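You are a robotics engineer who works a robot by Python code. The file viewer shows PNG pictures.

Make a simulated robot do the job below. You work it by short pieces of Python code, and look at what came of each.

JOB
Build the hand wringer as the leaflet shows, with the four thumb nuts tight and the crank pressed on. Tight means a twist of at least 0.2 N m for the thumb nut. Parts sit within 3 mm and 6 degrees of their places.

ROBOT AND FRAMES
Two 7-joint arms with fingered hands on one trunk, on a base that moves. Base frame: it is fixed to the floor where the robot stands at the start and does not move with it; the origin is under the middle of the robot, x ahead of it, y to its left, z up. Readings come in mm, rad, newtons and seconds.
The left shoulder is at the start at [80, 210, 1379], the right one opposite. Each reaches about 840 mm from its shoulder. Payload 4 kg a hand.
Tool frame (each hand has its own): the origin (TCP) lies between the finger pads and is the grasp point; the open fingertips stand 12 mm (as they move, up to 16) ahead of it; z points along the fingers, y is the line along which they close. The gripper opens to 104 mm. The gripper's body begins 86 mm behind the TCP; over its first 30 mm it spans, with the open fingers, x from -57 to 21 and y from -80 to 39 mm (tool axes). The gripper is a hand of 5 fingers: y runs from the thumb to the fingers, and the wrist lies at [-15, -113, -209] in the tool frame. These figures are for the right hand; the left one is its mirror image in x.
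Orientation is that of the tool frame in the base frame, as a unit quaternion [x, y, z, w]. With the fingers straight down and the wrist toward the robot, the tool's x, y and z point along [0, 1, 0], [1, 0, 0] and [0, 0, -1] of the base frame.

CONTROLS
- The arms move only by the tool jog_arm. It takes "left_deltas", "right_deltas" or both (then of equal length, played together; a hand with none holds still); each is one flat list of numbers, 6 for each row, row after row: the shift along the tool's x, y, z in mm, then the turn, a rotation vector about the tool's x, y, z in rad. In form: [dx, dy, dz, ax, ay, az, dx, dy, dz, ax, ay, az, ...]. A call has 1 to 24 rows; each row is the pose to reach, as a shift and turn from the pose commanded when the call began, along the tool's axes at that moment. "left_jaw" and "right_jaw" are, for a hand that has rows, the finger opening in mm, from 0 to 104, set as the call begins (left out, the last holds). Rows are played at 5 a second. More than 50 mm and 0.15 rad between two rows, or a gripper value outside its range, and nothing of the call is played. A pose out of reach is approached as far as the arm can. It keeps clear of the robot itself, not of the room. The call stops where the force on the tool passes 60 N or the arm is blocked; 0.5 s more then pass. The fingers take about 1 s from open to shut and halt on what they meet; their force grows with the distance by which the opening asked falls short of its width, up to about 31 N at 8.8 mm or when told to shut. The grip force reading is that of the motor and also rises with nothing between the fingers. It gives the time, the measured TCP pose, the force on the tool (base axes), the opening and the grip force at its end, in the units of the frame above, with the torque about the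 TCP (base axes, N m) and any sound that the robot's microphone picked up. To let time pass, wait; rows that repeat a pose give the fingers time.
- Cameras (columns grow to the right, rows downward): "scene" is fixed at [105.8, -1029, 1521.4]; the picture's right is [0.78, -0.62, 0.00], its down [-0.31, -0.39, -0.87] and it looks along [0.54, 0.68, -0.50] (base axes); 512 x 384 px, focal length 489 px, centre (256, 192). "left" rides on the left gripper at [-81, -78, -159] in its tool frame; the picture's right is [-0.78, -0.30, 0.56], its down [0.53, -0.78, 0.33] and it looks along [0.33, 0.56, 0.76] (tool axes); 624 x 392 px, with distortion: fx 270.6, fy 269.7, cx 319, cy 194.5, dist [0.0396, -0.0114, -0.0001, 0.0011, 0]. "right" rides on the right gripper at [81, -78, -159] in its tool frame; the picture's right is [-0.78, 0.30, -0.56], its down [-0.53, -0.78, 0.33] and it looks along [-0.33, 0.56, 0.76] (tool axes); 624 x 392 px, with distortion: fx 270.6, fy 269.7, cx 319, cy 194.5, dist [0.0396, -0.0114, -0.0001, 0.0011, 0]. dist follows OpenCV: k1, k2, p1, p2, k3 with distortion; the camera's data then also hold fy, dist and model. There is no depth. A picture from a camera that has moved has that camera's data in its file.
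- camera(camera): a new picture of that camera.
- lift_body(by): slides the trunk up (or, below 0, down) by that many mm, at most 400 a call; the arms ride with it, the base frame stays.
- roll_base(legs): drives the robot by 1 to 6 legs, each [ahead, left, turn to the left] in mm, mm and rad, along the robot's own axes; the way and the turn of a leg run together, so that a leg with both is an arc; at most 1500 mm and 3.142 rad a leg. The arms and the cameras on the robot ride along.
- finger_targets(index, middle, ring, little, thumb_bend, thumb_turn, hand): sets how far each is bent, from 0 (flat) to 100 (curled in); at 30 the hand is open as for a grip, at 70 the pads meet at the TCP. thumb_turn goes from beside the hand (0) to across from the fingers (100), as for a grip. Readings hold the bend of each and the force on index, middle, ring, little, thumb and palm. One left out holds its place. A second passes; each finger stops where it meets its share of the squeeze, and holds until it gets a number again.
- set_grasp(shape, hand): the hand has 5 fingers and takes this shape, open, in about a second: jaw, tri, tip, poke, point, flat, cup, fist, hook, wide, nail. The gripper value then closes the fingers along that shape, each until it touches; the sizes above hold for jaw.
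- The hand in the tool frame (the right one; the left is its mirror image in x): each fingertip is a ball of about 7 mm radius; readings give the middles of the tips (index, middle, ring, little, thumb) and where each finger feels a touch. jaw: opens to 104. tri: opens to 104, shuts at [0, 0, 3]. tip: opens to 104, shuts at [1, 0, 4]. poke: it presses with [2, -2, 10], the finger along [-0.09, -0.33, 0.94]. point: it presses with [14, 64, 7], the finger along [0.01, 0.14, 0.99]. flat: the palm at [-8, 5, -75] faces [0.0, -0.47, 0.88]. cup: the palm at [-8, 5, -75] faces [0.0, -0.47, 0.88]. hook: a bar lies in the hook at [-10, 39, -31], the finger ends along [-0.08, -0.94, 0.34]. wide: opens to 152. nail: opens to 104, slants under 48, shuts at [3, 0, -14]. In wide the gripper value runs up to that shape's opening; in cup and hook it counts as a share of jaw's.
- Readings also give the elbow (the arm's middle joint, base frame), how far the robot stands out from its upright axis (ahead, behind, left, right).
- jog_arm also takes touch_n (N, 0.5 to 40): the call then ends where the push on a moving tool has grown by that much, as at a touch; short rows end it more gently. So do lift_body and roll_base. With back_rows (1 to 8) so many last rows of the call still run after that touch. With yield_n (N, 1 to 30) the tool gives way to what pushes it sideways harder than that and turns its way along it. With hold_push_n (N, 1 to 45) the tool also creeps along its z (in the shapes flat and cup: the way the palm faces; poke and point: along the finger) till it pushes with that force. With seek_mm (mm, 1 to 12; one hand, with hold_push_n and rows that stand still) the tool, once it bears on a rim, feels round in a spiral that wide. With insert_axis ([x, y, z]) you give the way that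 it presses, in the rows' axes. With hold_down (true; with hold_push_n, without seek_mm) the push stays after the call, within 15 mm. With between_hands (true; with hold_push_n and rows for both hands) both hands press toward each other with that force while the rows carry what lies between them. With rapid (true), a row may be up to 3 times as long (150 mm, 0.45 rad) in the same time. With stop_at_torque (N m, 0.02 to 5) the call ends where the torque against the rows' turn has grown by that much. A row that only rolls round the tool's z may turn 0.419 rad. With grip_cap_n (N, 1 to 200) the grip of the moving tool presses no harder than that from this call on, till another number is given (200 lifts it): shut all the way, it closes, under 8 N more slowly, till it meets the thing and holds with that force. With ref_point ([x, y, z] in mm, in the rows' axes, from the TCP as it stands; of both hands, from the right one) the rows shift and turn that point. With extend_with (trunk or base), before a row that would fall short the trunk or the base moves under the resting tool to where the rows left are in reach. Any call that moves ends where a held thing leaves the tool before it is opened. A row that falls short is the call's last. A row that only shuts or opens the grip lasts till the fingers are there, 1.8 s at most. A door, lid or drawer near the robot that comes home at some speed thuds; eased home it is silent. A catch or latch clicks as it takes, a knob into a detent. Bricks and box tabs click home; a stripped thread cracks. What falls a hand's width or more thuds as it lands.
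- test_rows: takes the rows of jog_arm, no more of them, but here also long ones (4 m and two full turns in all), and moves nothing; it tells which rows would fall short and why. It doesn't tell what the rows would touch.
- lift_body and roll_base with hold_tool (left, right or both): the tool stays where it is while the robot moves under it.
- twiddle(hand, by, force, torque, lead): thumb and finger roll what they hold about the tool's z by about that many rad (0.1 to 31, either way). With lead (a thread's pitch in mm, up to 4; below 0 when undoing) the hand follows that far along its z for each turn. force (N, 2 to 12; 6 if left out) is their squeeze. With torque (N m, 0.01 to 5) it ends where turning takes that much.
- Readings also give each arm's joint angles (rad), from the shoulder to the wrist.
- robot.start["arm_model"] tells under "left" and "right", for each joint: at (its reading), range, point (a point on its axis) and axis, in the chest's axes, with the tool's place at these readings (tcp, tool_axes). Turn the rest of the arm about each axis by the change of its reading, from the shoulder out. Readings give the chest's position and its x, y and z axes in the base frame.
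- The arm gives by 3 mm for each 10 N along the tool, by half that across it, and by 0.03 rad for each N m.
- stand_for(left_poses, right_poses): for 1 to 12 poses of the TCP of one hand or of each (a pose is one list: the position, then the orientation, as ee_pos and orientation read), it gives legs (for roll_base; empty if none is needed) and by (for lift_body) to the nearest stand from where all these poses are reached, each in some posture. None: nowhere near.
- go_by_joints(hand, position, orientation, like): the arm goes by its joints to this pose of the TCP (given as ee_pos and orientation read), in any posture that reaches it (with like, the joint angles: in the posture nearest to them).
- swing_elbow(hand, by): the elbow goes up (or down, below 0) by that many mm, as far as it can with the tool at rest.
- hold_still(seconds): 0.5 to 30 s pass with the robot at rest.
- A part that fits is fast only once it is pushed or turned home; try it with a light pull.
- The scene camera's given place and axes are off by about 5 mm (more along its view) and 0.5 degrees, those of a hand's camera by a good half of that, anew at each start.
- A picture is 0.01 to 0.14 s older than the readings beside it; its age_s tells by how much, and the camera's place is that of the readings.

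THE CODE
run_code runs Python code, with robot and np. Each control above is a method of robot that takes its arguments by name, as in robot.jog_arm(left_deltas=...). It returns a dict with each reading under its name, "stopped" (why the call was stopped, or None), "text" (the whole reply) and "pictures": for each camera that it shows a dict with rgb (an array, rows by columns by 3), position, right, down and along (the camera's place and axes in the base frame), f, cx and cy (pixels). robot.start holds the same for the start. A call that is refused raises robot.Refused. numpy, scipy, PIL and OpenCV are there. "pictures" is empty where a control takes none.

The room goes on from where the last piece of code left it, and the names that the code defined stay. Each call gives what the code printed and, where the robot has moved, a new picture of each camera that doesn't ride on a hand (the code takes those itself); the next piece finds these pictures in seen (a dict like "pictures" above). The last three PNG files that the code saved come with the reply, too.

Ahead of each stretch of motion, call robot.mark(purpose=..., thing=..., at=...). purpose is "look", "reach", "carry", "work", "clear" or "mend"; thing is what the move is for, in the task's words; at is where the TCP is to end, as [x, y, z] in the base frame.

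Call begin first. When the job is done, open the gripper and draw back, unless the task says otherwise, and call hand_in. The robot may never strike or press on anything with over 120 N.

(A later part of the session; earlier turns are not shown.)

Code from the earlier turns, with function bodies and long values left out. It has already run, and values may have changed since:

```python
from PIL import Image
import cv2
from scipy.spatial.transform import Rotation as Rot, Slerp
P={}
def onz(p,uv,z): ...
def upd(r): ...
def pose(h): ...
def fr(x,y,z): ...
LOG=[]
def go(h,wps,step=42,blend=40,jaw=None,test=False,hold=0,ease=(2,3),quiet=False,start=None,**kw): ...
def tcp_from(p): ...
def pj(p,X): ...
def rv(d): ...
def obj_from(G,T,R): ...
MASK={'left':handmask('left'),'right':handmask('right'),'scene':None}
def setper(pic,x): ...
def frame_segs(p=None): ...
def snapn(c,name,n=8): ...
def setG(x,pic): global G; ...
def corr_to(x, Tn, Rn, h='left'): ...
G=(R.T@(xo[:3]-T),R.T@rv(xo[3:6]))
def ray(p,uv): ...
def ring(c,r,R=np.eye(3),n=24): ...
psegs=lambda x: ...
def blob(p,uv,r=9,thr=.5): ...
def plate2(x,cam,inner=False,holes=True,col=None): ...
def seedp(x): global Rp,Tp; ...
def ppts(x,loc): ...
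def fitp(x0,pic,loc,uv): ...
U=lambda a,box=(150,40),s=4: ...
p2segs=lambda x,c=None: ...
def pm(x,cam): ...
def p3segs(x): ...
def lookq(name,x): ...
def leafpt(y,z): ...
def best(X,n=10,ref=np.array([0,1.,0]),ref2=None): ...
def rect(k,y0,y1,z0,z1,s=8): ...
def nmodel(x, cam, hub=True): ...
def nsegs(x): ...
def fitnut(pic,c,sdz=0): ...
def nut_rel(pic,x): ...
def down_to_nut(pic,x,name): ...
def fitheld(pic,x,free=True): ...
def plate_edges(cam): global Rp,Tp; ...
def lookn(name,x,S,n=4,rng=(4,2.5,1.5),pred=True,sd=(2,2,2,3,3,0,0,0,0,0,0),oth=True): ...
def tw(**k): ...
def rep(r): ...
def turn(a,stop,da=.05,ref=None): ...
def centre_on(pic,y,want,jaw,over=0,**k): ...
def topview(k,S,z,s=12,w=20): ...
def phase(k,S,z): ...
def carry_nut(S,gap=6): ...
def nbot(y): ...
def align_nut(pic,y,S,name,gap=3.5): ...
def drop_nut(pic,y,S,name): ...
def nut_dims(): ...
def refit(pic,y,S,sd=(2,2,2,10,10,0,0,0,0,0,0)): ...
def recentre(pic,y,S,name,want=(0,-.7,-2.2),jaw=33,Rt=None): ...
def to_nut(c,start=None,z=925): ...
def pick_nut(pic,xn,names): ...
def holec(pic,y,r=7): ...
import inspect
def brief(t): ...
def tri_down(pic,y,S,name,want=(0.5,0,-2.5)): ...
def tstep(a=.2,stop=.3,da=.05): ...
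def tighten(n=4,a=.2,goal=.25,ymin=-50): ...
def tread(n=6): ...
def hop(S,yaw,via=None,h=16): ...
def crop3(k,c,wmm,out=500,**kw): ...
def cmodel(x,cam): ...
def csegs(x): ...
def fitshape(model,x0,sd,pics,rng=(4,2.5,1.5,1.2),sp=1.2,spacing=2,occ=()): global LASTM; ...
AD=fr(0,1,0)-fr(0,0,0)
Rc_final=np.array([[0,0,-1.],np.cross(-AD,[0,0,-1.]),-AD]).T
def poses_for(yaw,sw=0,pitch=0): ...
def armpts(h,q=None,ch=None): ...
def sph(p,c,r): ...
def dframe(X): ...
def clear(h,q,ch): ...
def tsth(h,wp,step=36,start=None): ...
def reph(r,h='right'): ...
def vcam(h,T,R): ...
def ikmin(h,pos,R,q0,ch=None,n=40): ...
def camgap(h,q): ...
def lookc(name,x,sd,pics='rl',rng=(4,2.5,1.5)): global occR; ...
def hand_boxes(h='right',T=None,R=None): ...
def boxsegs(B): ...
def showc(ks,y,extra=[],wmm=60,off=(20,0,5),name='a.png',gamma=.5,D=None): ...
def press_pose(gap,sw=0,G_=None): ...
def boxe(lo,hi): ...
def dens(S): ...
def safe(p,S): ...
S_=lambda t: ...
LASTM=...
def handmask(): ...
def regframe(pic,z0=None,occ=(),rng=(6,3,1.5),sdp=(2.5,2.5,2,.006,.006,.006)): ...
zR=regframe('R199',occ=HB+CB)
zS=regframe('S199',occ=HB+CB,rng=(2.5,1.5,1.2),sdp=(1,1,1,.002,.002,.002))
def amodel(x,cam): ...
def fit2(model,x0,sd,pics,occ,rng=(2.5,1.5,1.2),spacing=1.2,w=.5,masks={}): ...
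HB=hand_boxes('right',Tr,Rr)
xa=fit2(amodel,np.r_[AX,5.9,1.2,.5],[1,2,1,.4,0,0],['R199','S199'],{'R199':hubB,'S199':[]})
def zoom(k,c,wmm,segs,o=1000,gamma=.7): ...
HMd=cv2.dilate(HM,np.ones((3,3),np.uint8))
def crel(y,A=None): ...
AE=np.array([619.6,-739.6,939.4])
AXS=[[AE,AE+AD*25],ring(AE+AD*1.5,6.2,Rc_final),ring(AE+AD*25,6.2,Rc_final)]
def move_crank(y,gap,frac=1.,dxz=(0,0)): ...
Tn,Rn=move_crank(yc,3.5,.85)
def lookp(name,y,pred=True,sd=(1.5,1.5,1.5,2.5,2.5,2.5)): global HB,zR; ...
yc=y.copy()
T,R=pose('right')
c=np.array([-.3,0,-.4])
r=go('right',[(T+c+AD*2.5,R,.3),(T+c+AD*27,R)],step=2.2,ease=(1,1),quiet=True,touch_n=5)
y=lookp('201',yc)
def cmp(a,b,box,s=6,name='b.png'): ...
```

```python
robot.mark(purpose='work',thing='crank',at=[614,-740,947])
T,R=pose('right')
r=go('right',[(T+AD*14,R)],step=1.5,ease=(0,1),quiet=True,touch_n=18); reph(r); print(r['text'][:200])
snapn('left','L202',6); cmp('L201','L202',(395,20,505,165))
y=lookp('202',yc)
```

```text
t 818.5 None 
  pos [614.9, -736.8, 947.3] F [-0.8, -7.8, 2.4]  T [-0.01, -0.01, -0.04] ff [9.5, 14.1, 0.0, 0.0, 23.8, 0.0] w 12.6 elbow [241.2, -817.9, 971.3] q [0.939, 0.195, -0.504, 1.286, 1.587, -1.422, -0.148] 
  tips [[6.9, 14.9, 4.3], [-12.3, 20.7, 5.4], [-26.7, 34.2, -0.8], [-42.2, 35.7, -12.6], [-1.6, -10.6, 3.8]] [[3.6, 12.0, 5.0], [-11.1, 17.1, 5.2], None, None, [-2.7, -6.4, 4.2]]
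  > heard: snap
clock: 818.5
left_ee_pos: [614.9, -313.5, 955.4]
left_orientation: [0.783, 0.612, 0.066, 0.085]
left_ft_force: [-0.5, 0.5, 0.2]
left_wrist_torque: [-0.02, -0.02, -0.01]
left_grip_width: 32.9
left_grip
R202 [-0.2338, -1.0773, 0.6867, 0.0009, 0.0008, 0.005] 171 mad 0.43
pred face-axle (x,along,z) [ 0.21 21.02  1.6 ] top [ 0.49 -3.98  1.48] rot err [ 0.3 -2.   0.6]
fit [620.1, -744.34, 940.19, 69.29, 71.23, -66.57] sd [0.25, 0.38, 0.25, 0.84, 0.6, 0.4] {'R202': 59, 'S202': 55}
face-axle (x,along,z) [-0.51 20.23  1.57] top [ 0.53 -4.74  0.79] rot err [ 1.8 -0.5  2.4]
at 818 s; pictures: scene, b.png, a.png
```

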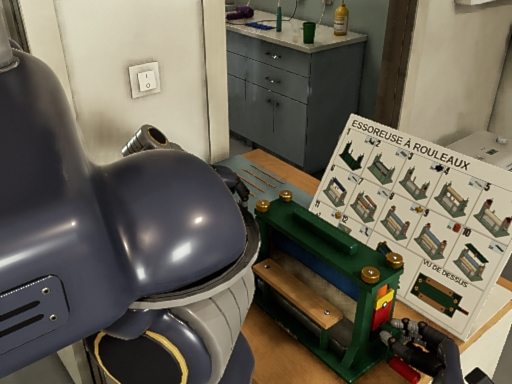

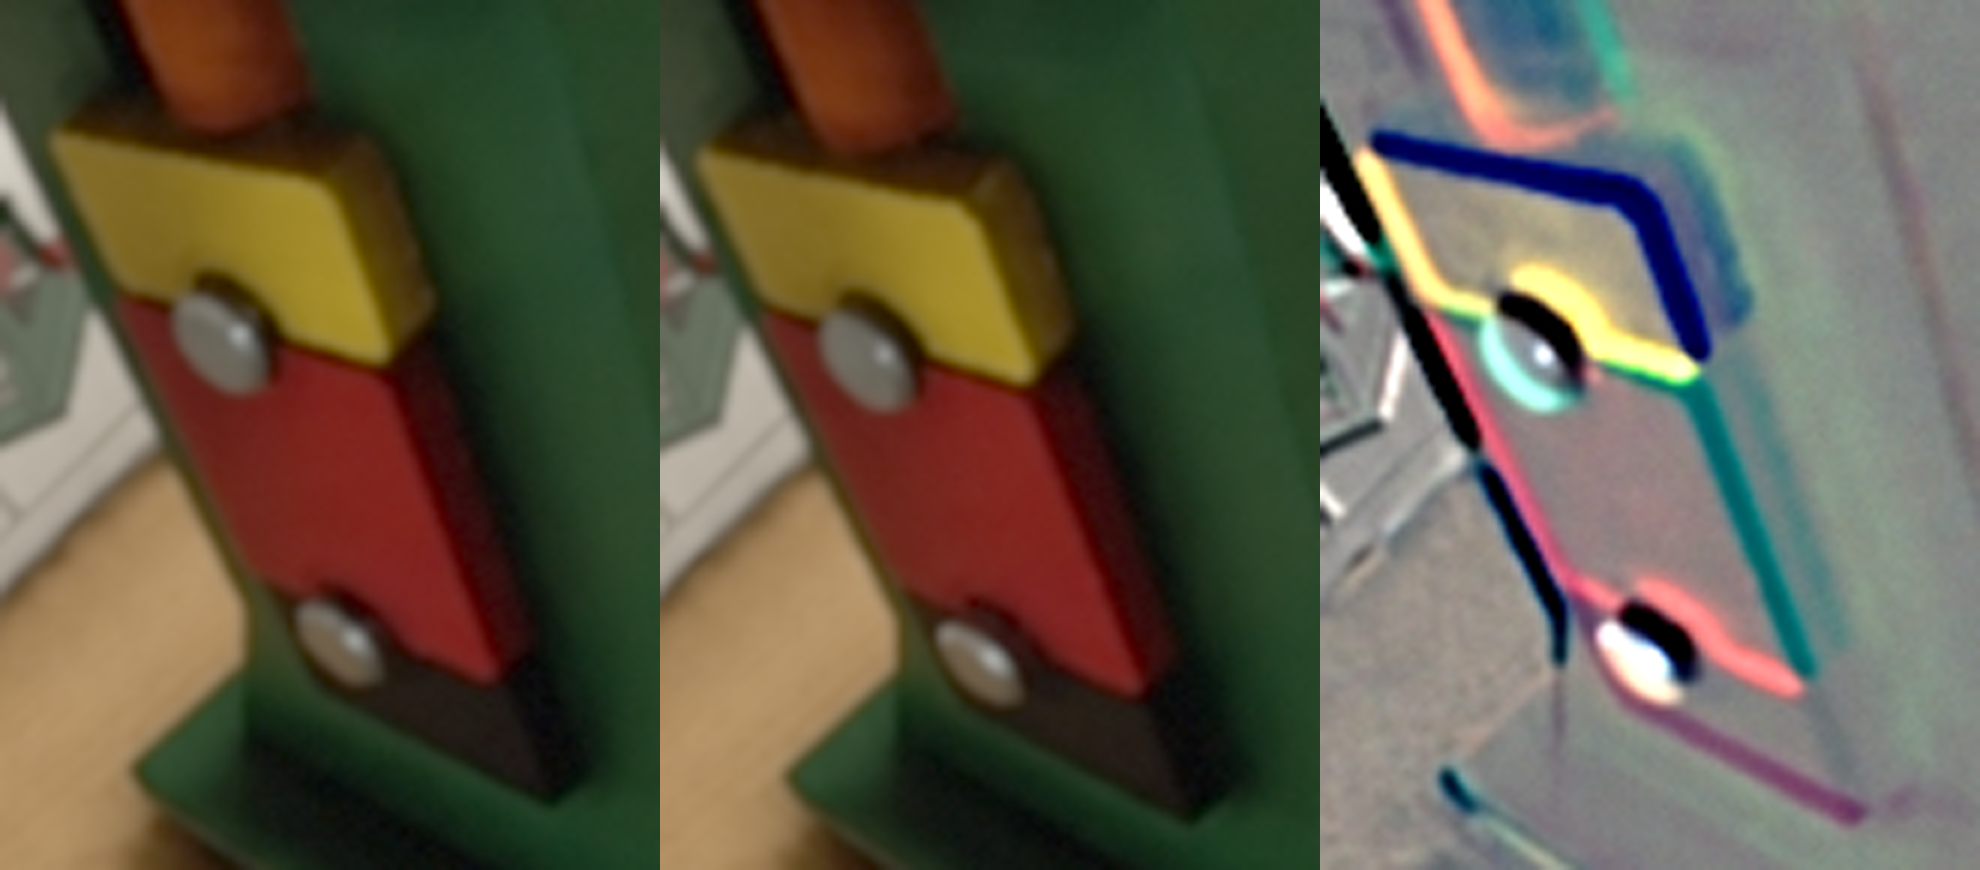

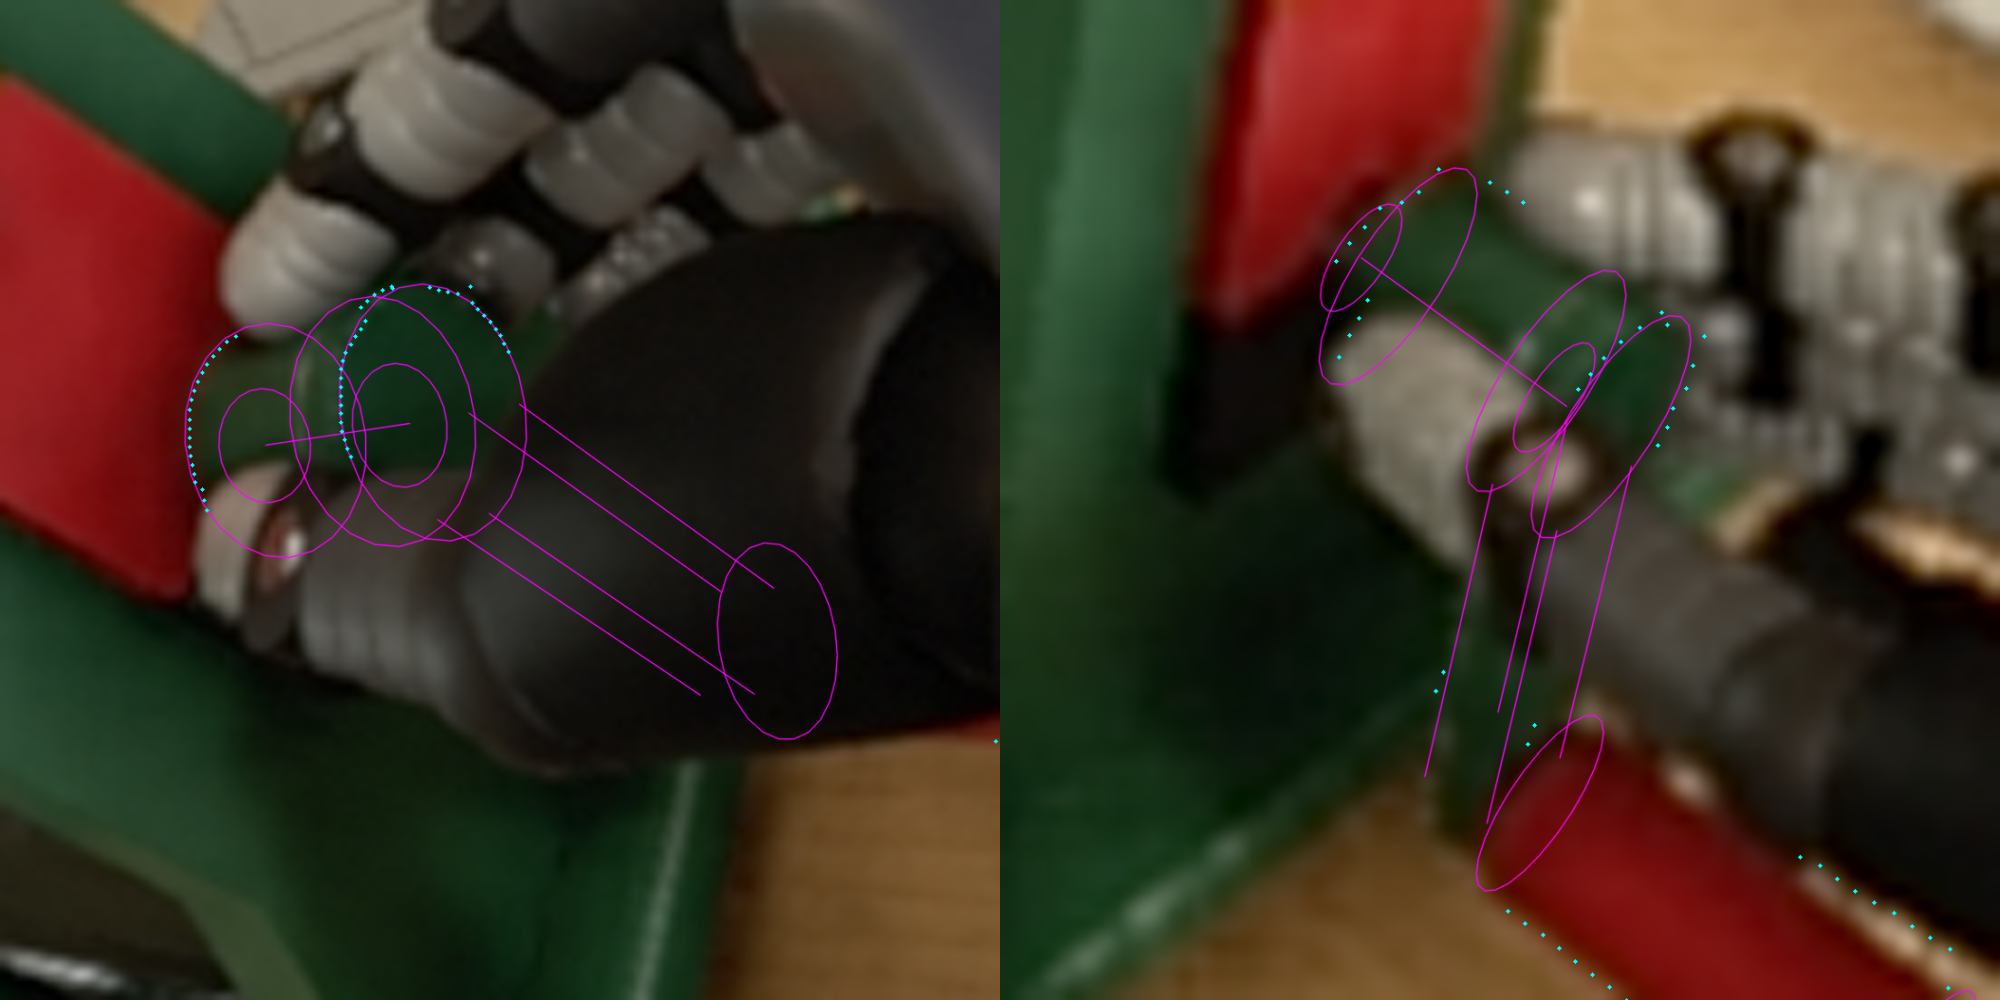

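```python
cand=[]
LP=onz(P['S199'],np.array([(1600/8+240),(920/8+180)]),900)
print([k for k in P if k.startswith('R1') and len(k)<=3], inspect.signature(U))
# leaflet plane: x 771 at z 861 -> 912 at z 1098
n=np.array([237,0,-141.]); n/=np.linalg.norm(n); p0=np.array([771,0,861.]); v=ray(P['S199'],np.array([1600/8+240,920/8+180])); c=P['S199']['position']; X0=c+v*((p0-c)@n)/(v@n); print(X0)
up=np.array([141,0,237.]); up/=np.linalg.norm(up)
def rect(k,X0,w=100,h=60,s=10):
    gx,gy=np.meshgrid((np.arange(w*s)/s-w/2),(np.arange(h*s)/s-h/2)); X=X0+gx[...,None]*np.array([0,-1.,0])-gy[...,None]*up
    u=pj(P[k],X.reshape(-1,3)).reshape(h*s,w*s,2).astype(np.float32); im=cv2.remap(P[k]['rgb'].astype(np.float32),u[...,0],u[...,1],cv2.INTER_CUBIC); im=(255*(np.clip(im,0,255)/255)**.7).astype(np.uint8); cv2.putText(im,k,(5,20),0,.7,(255,0,0),2); return im
for k,p in P.items():
    v=X0-p['position']; d=np.linalg.norm(v)
    if v@p['along']/d<.6: continue
    u=pj(p,X0); H,Wd=p['rgb'].shape[:2]
    if 30<u[0]<Wd-30 and 30<u[1]<H-30 and (MASK[p['cam']] is None or MASK[p['cam']][int(u[1]),int(u[0])]==0): cand.append((round(d/p['f']/max(.3,abs(v@n)/d)**.5,2),k))
cand.sort(); print(cand[:20])
ks=['R199','R200','S199']+[k for _,k in cand if k not in('R199','R200','R201','R202') and k[0]!='S'][:1]
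ims=[rect(k,X0,w=125,h=70,s=8) for k in ks]
Image.fromarray(np.vstack([np.hstack(ims[:2]),np.hstack(ims[2:4])])).save('a.png')
```

```text
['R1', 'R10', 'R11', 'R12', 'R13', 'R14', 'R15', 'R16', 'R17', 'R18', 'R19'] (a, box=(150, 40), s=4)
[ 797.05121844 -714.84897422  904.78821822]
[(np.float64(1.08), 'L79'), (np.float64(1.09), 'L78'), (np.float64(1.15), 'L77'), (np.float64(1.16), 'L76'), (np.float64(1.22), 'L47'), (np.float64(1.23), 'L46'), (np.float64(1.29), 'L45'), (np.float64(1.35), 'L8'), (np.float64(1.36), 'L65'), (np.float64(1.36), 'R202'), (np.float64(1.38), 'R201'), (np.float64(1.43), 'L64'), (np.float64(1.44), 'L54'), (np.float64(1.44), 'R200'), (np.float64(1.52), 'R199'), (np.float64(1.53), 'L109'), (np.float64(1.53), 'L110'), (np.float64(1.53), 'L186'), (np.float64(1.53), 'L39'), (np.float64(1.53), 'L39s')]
at 818 s; pictures: a.png
```

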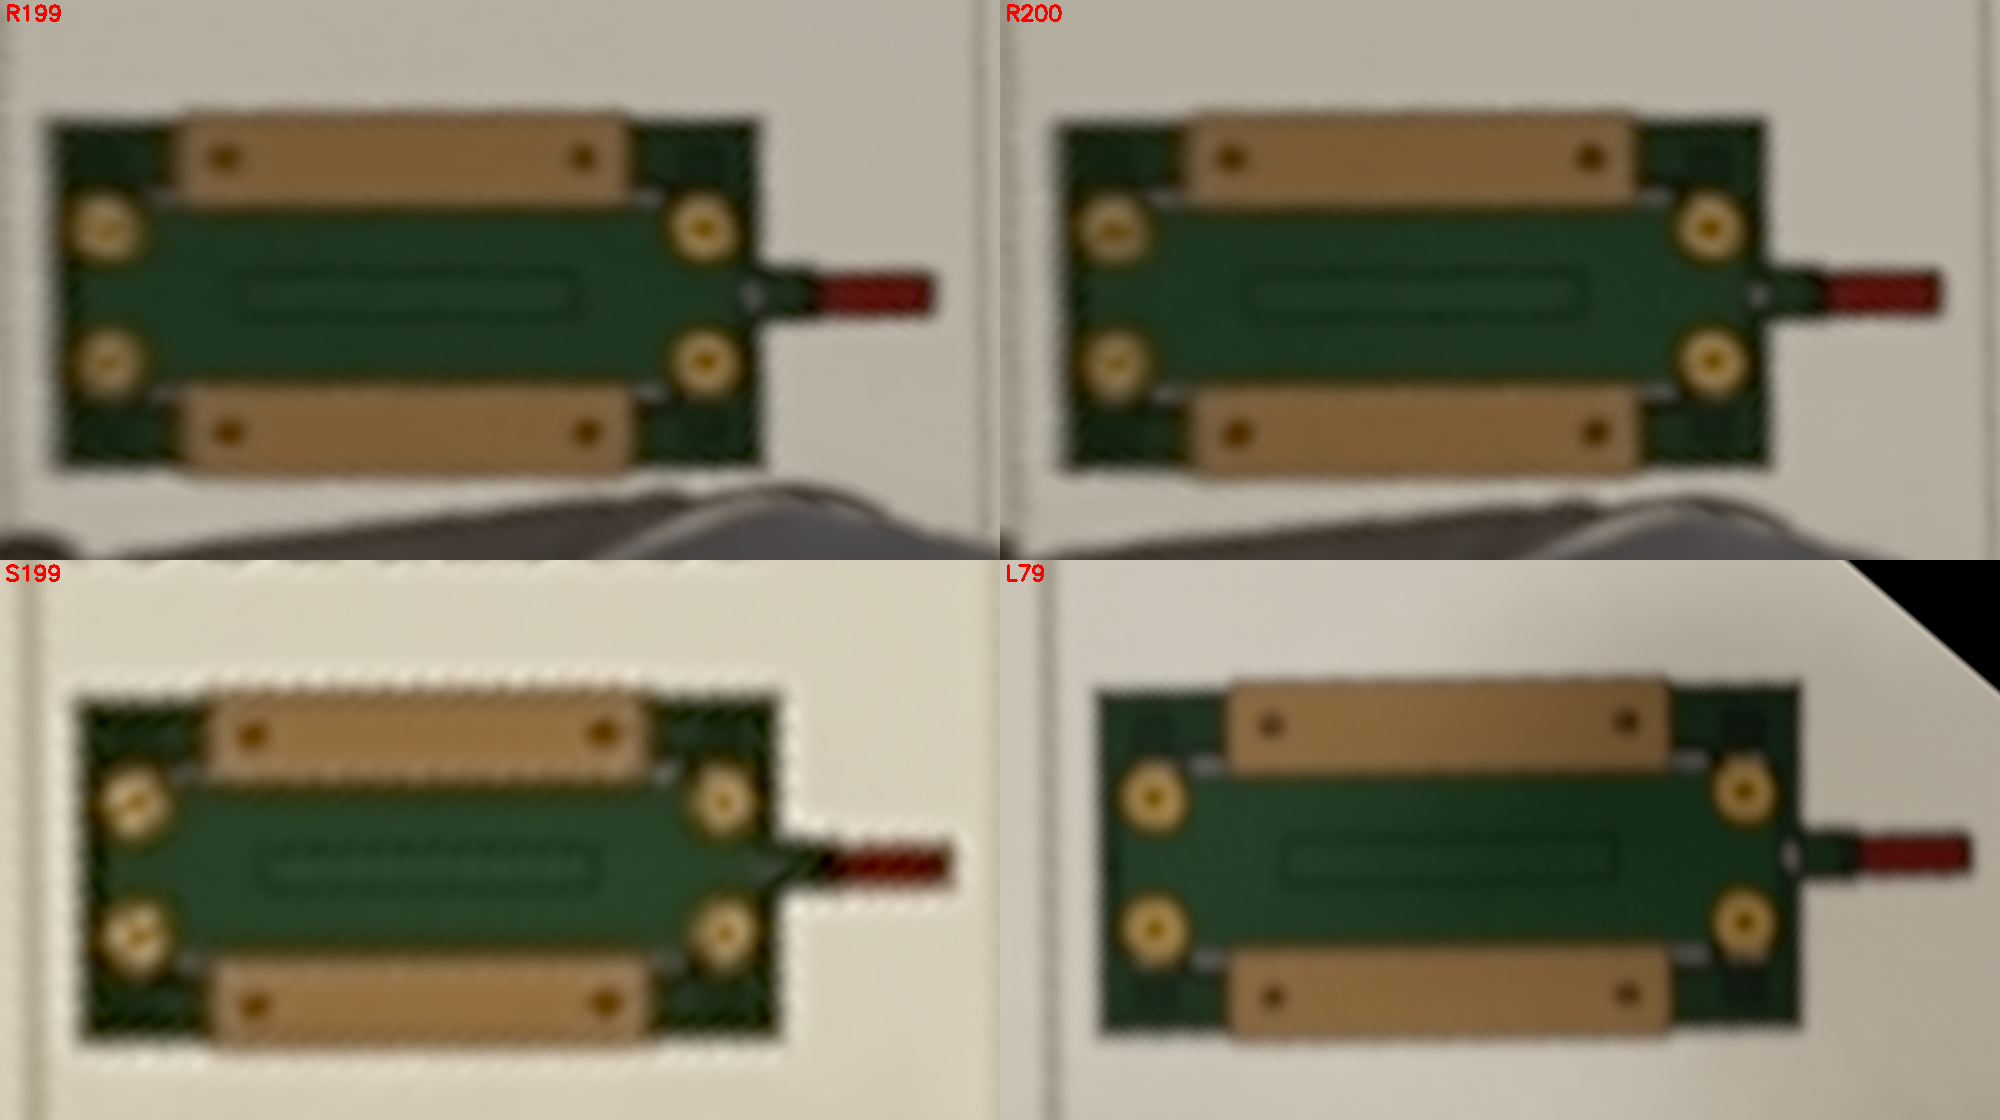

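```python
T,R=pose('right'); d=R.T@(-AD)
r=upd(robot.jog_arm(right_deltas=[float(v) for i in range(1,8) for v in np.r_[d*1.5*i,0,0,0]],touch_n=14)); LOG.append(r['text']); reph(r)
snapn('left','L203',6); cmp('L201','L203',(395,20,505,165))
y=lookp('203',yc)
```

```text
t 820.2 None 
  pos [614.1, -739.5, 947.6] F [2.0, 4.7, 3.2]  T [0.04, -0.04, -0.01] ff [10.7, 14.3, 0.0, 0.0, 21.5, 0.0] w 12.6 elbow [243.6, -820.4, 973.4] q [0.941, 0.208, -0.501, 1.269, 1.593, -1.438, -0.155] 
  tips [[7.4, 16.0, 4.2], [-11.9, 21.3, 4.8], [-26.7, 34.2, -0.8], [-42.2, 35.7, -12.6], [-1.6, -10.6, 3.8]] [[4.1, 13.1, 4.6], [-11.3, 17.7, 6.1], None, None, [-3.6, -6.0, 3.9]]
noise 3.45
R203 [0.2183, -1.4901, 0.5713, 0.0003, 0.0014, 0.0037] 178 mad 0.42
pred face-axle (x,along,z) [-0.28 19.54  1.43] top [ 0.22 -5.46  1.3 ] rot err [ 0.3 -2.   1.1]
fit [620.34, -744.18, 940.08, 68.7, 71.22, -66.85] sd [0.27, 0.37, 0.26, 0.94, 0.66, 0.43] {'R203': 62, 'S203': 57}
face-axle (x,along,z) [-0.36 20.39  1.27] top [ 0.76 -4.57  0.68] rot err [ 1.4 -0.2  2.6]
at 820 s; pictures: scene, b.png, a.png
```

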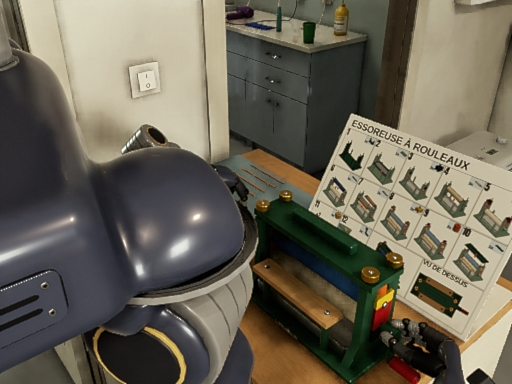

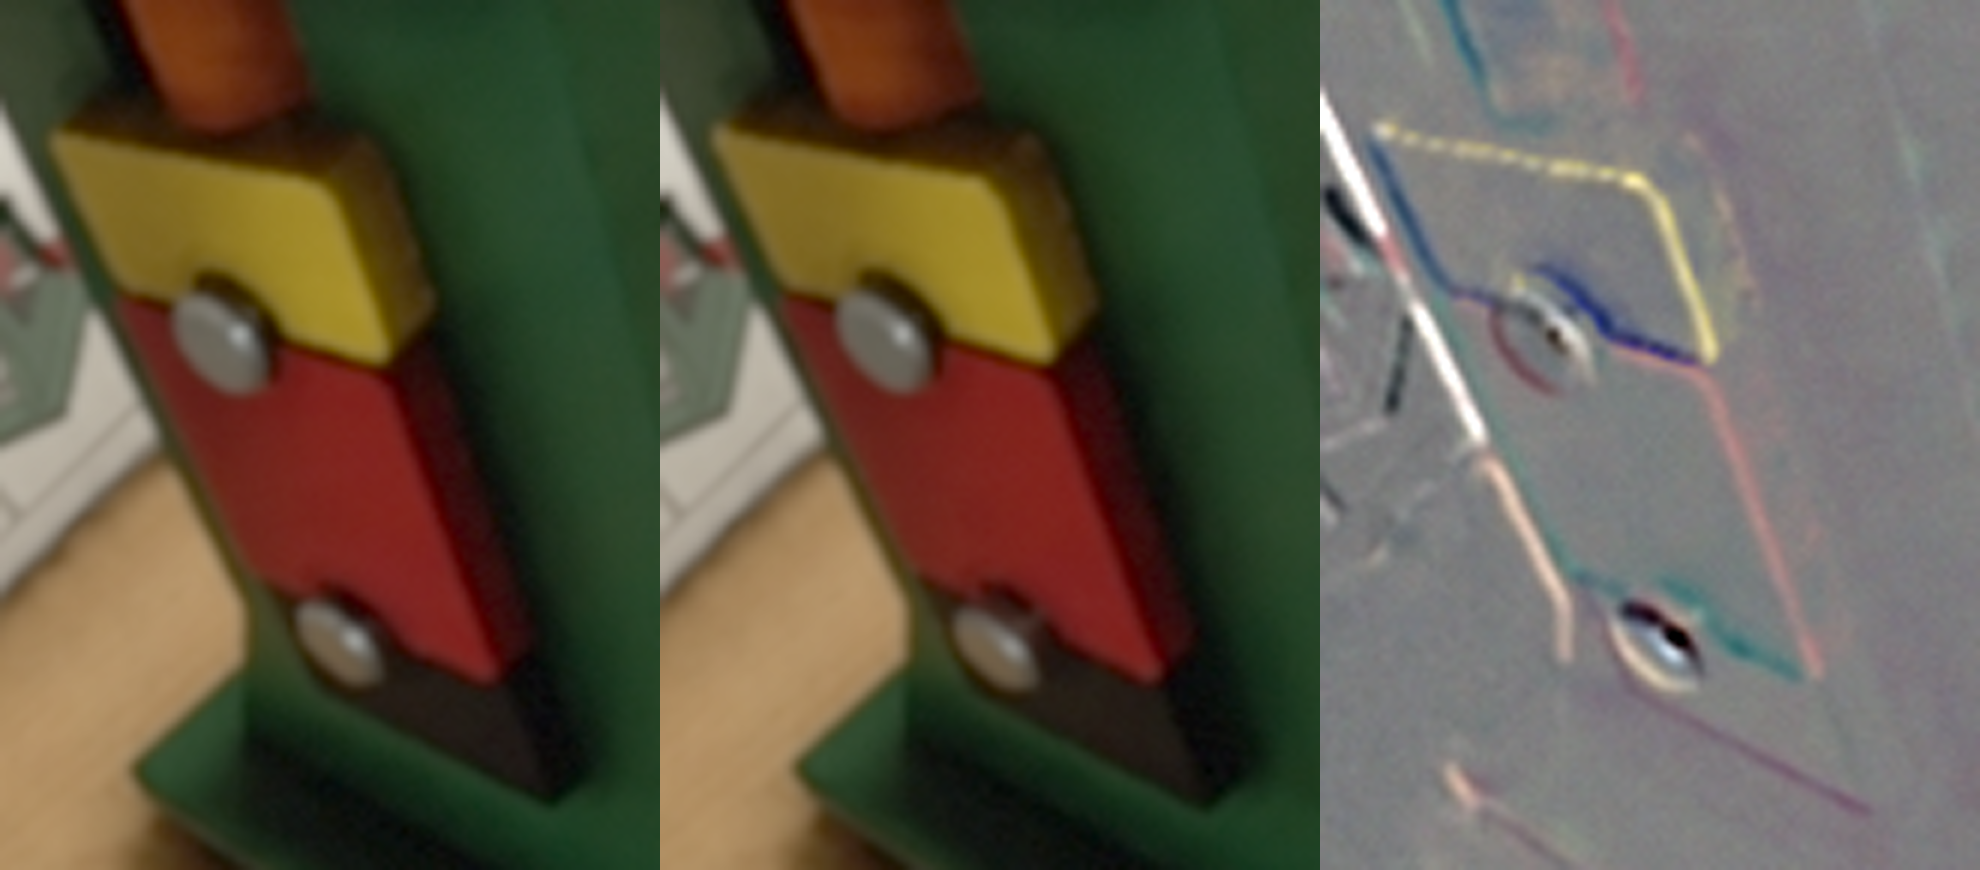

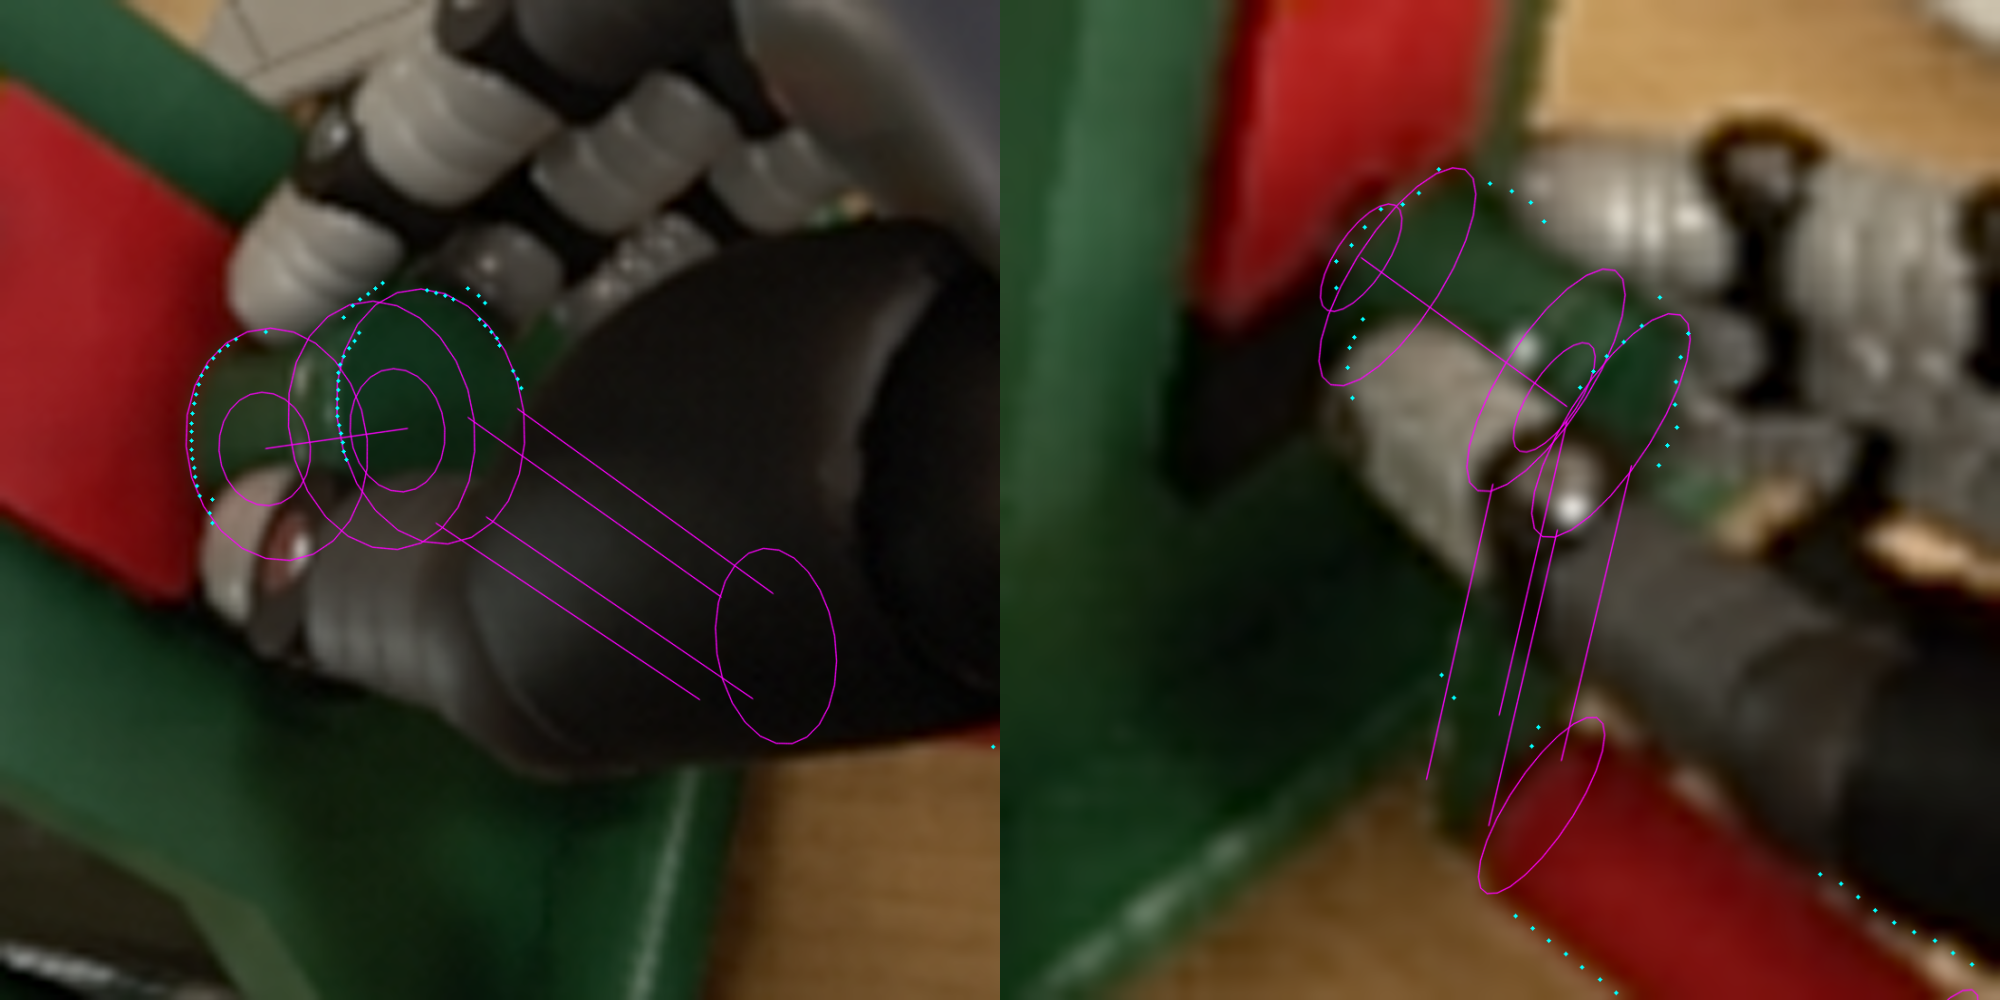

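```python
zL=None
for k in('L200','L203'):
    zL=regframe(k,z0=zL,occ=[],rng=(6,4,2.5,1.5))
def endsegs(yy,z): c=fr(0,yy,z); return [ring(c,4.7,Rc_final),ring(c-np.sign(yy)*AD*1.5,6.2,Rc_final)]
ims=[]
for k in('L200','L203'):
    LASTM[k]=[]
    ims.append(zoom(k,fr(0,141,962),42,endsegs(143,939.4)+endsegs(143,985)+[[fr(-17,140,z),fr(17,140,z)] for z in(939.4,985)]+safe(P[k],frame_segs()),gamma=.55))
Image.fromarray(np.hstack(ims)).save('a.png')
LASTM['R199']=[];LASTM['S199']=[]
Image.fromarray(np.hstack([zoom(k,fr(0,-141,975),30,endsegs(-143,985)+[[fr(-17,-140,z),fr(17,-140,z)] for z in(939.4,985)],gamma=.7) for k in('R199','S199')])).save('b.png')
for k in('L203','R199'):
    for z in(939.4,985): print(k,z,(pj(P[k],fr(0,(144 if k[0]=='L' else -144),z))-pj(P[k],fr(0,(143 if k[0]=='L' else -143),z))).round(2))
```

```text
L200 [1.5511, -1.2024, -0.9733, -0.0022, 0.0049, -0.0001] 65 mad 0.37
L203 [0.6626, -1.1146, -1.929, -0.0021, 0.0059, 0.0015] 62 mad 0.34
L203 939.4 [-1.14  1.02]
L203 985 [-1.31  1.25]
R199 939.4 [ 0.52 -0.05]
R199 985 [ 0.43 -0.14]
at 820 s; pictures: a.png, b.png
```

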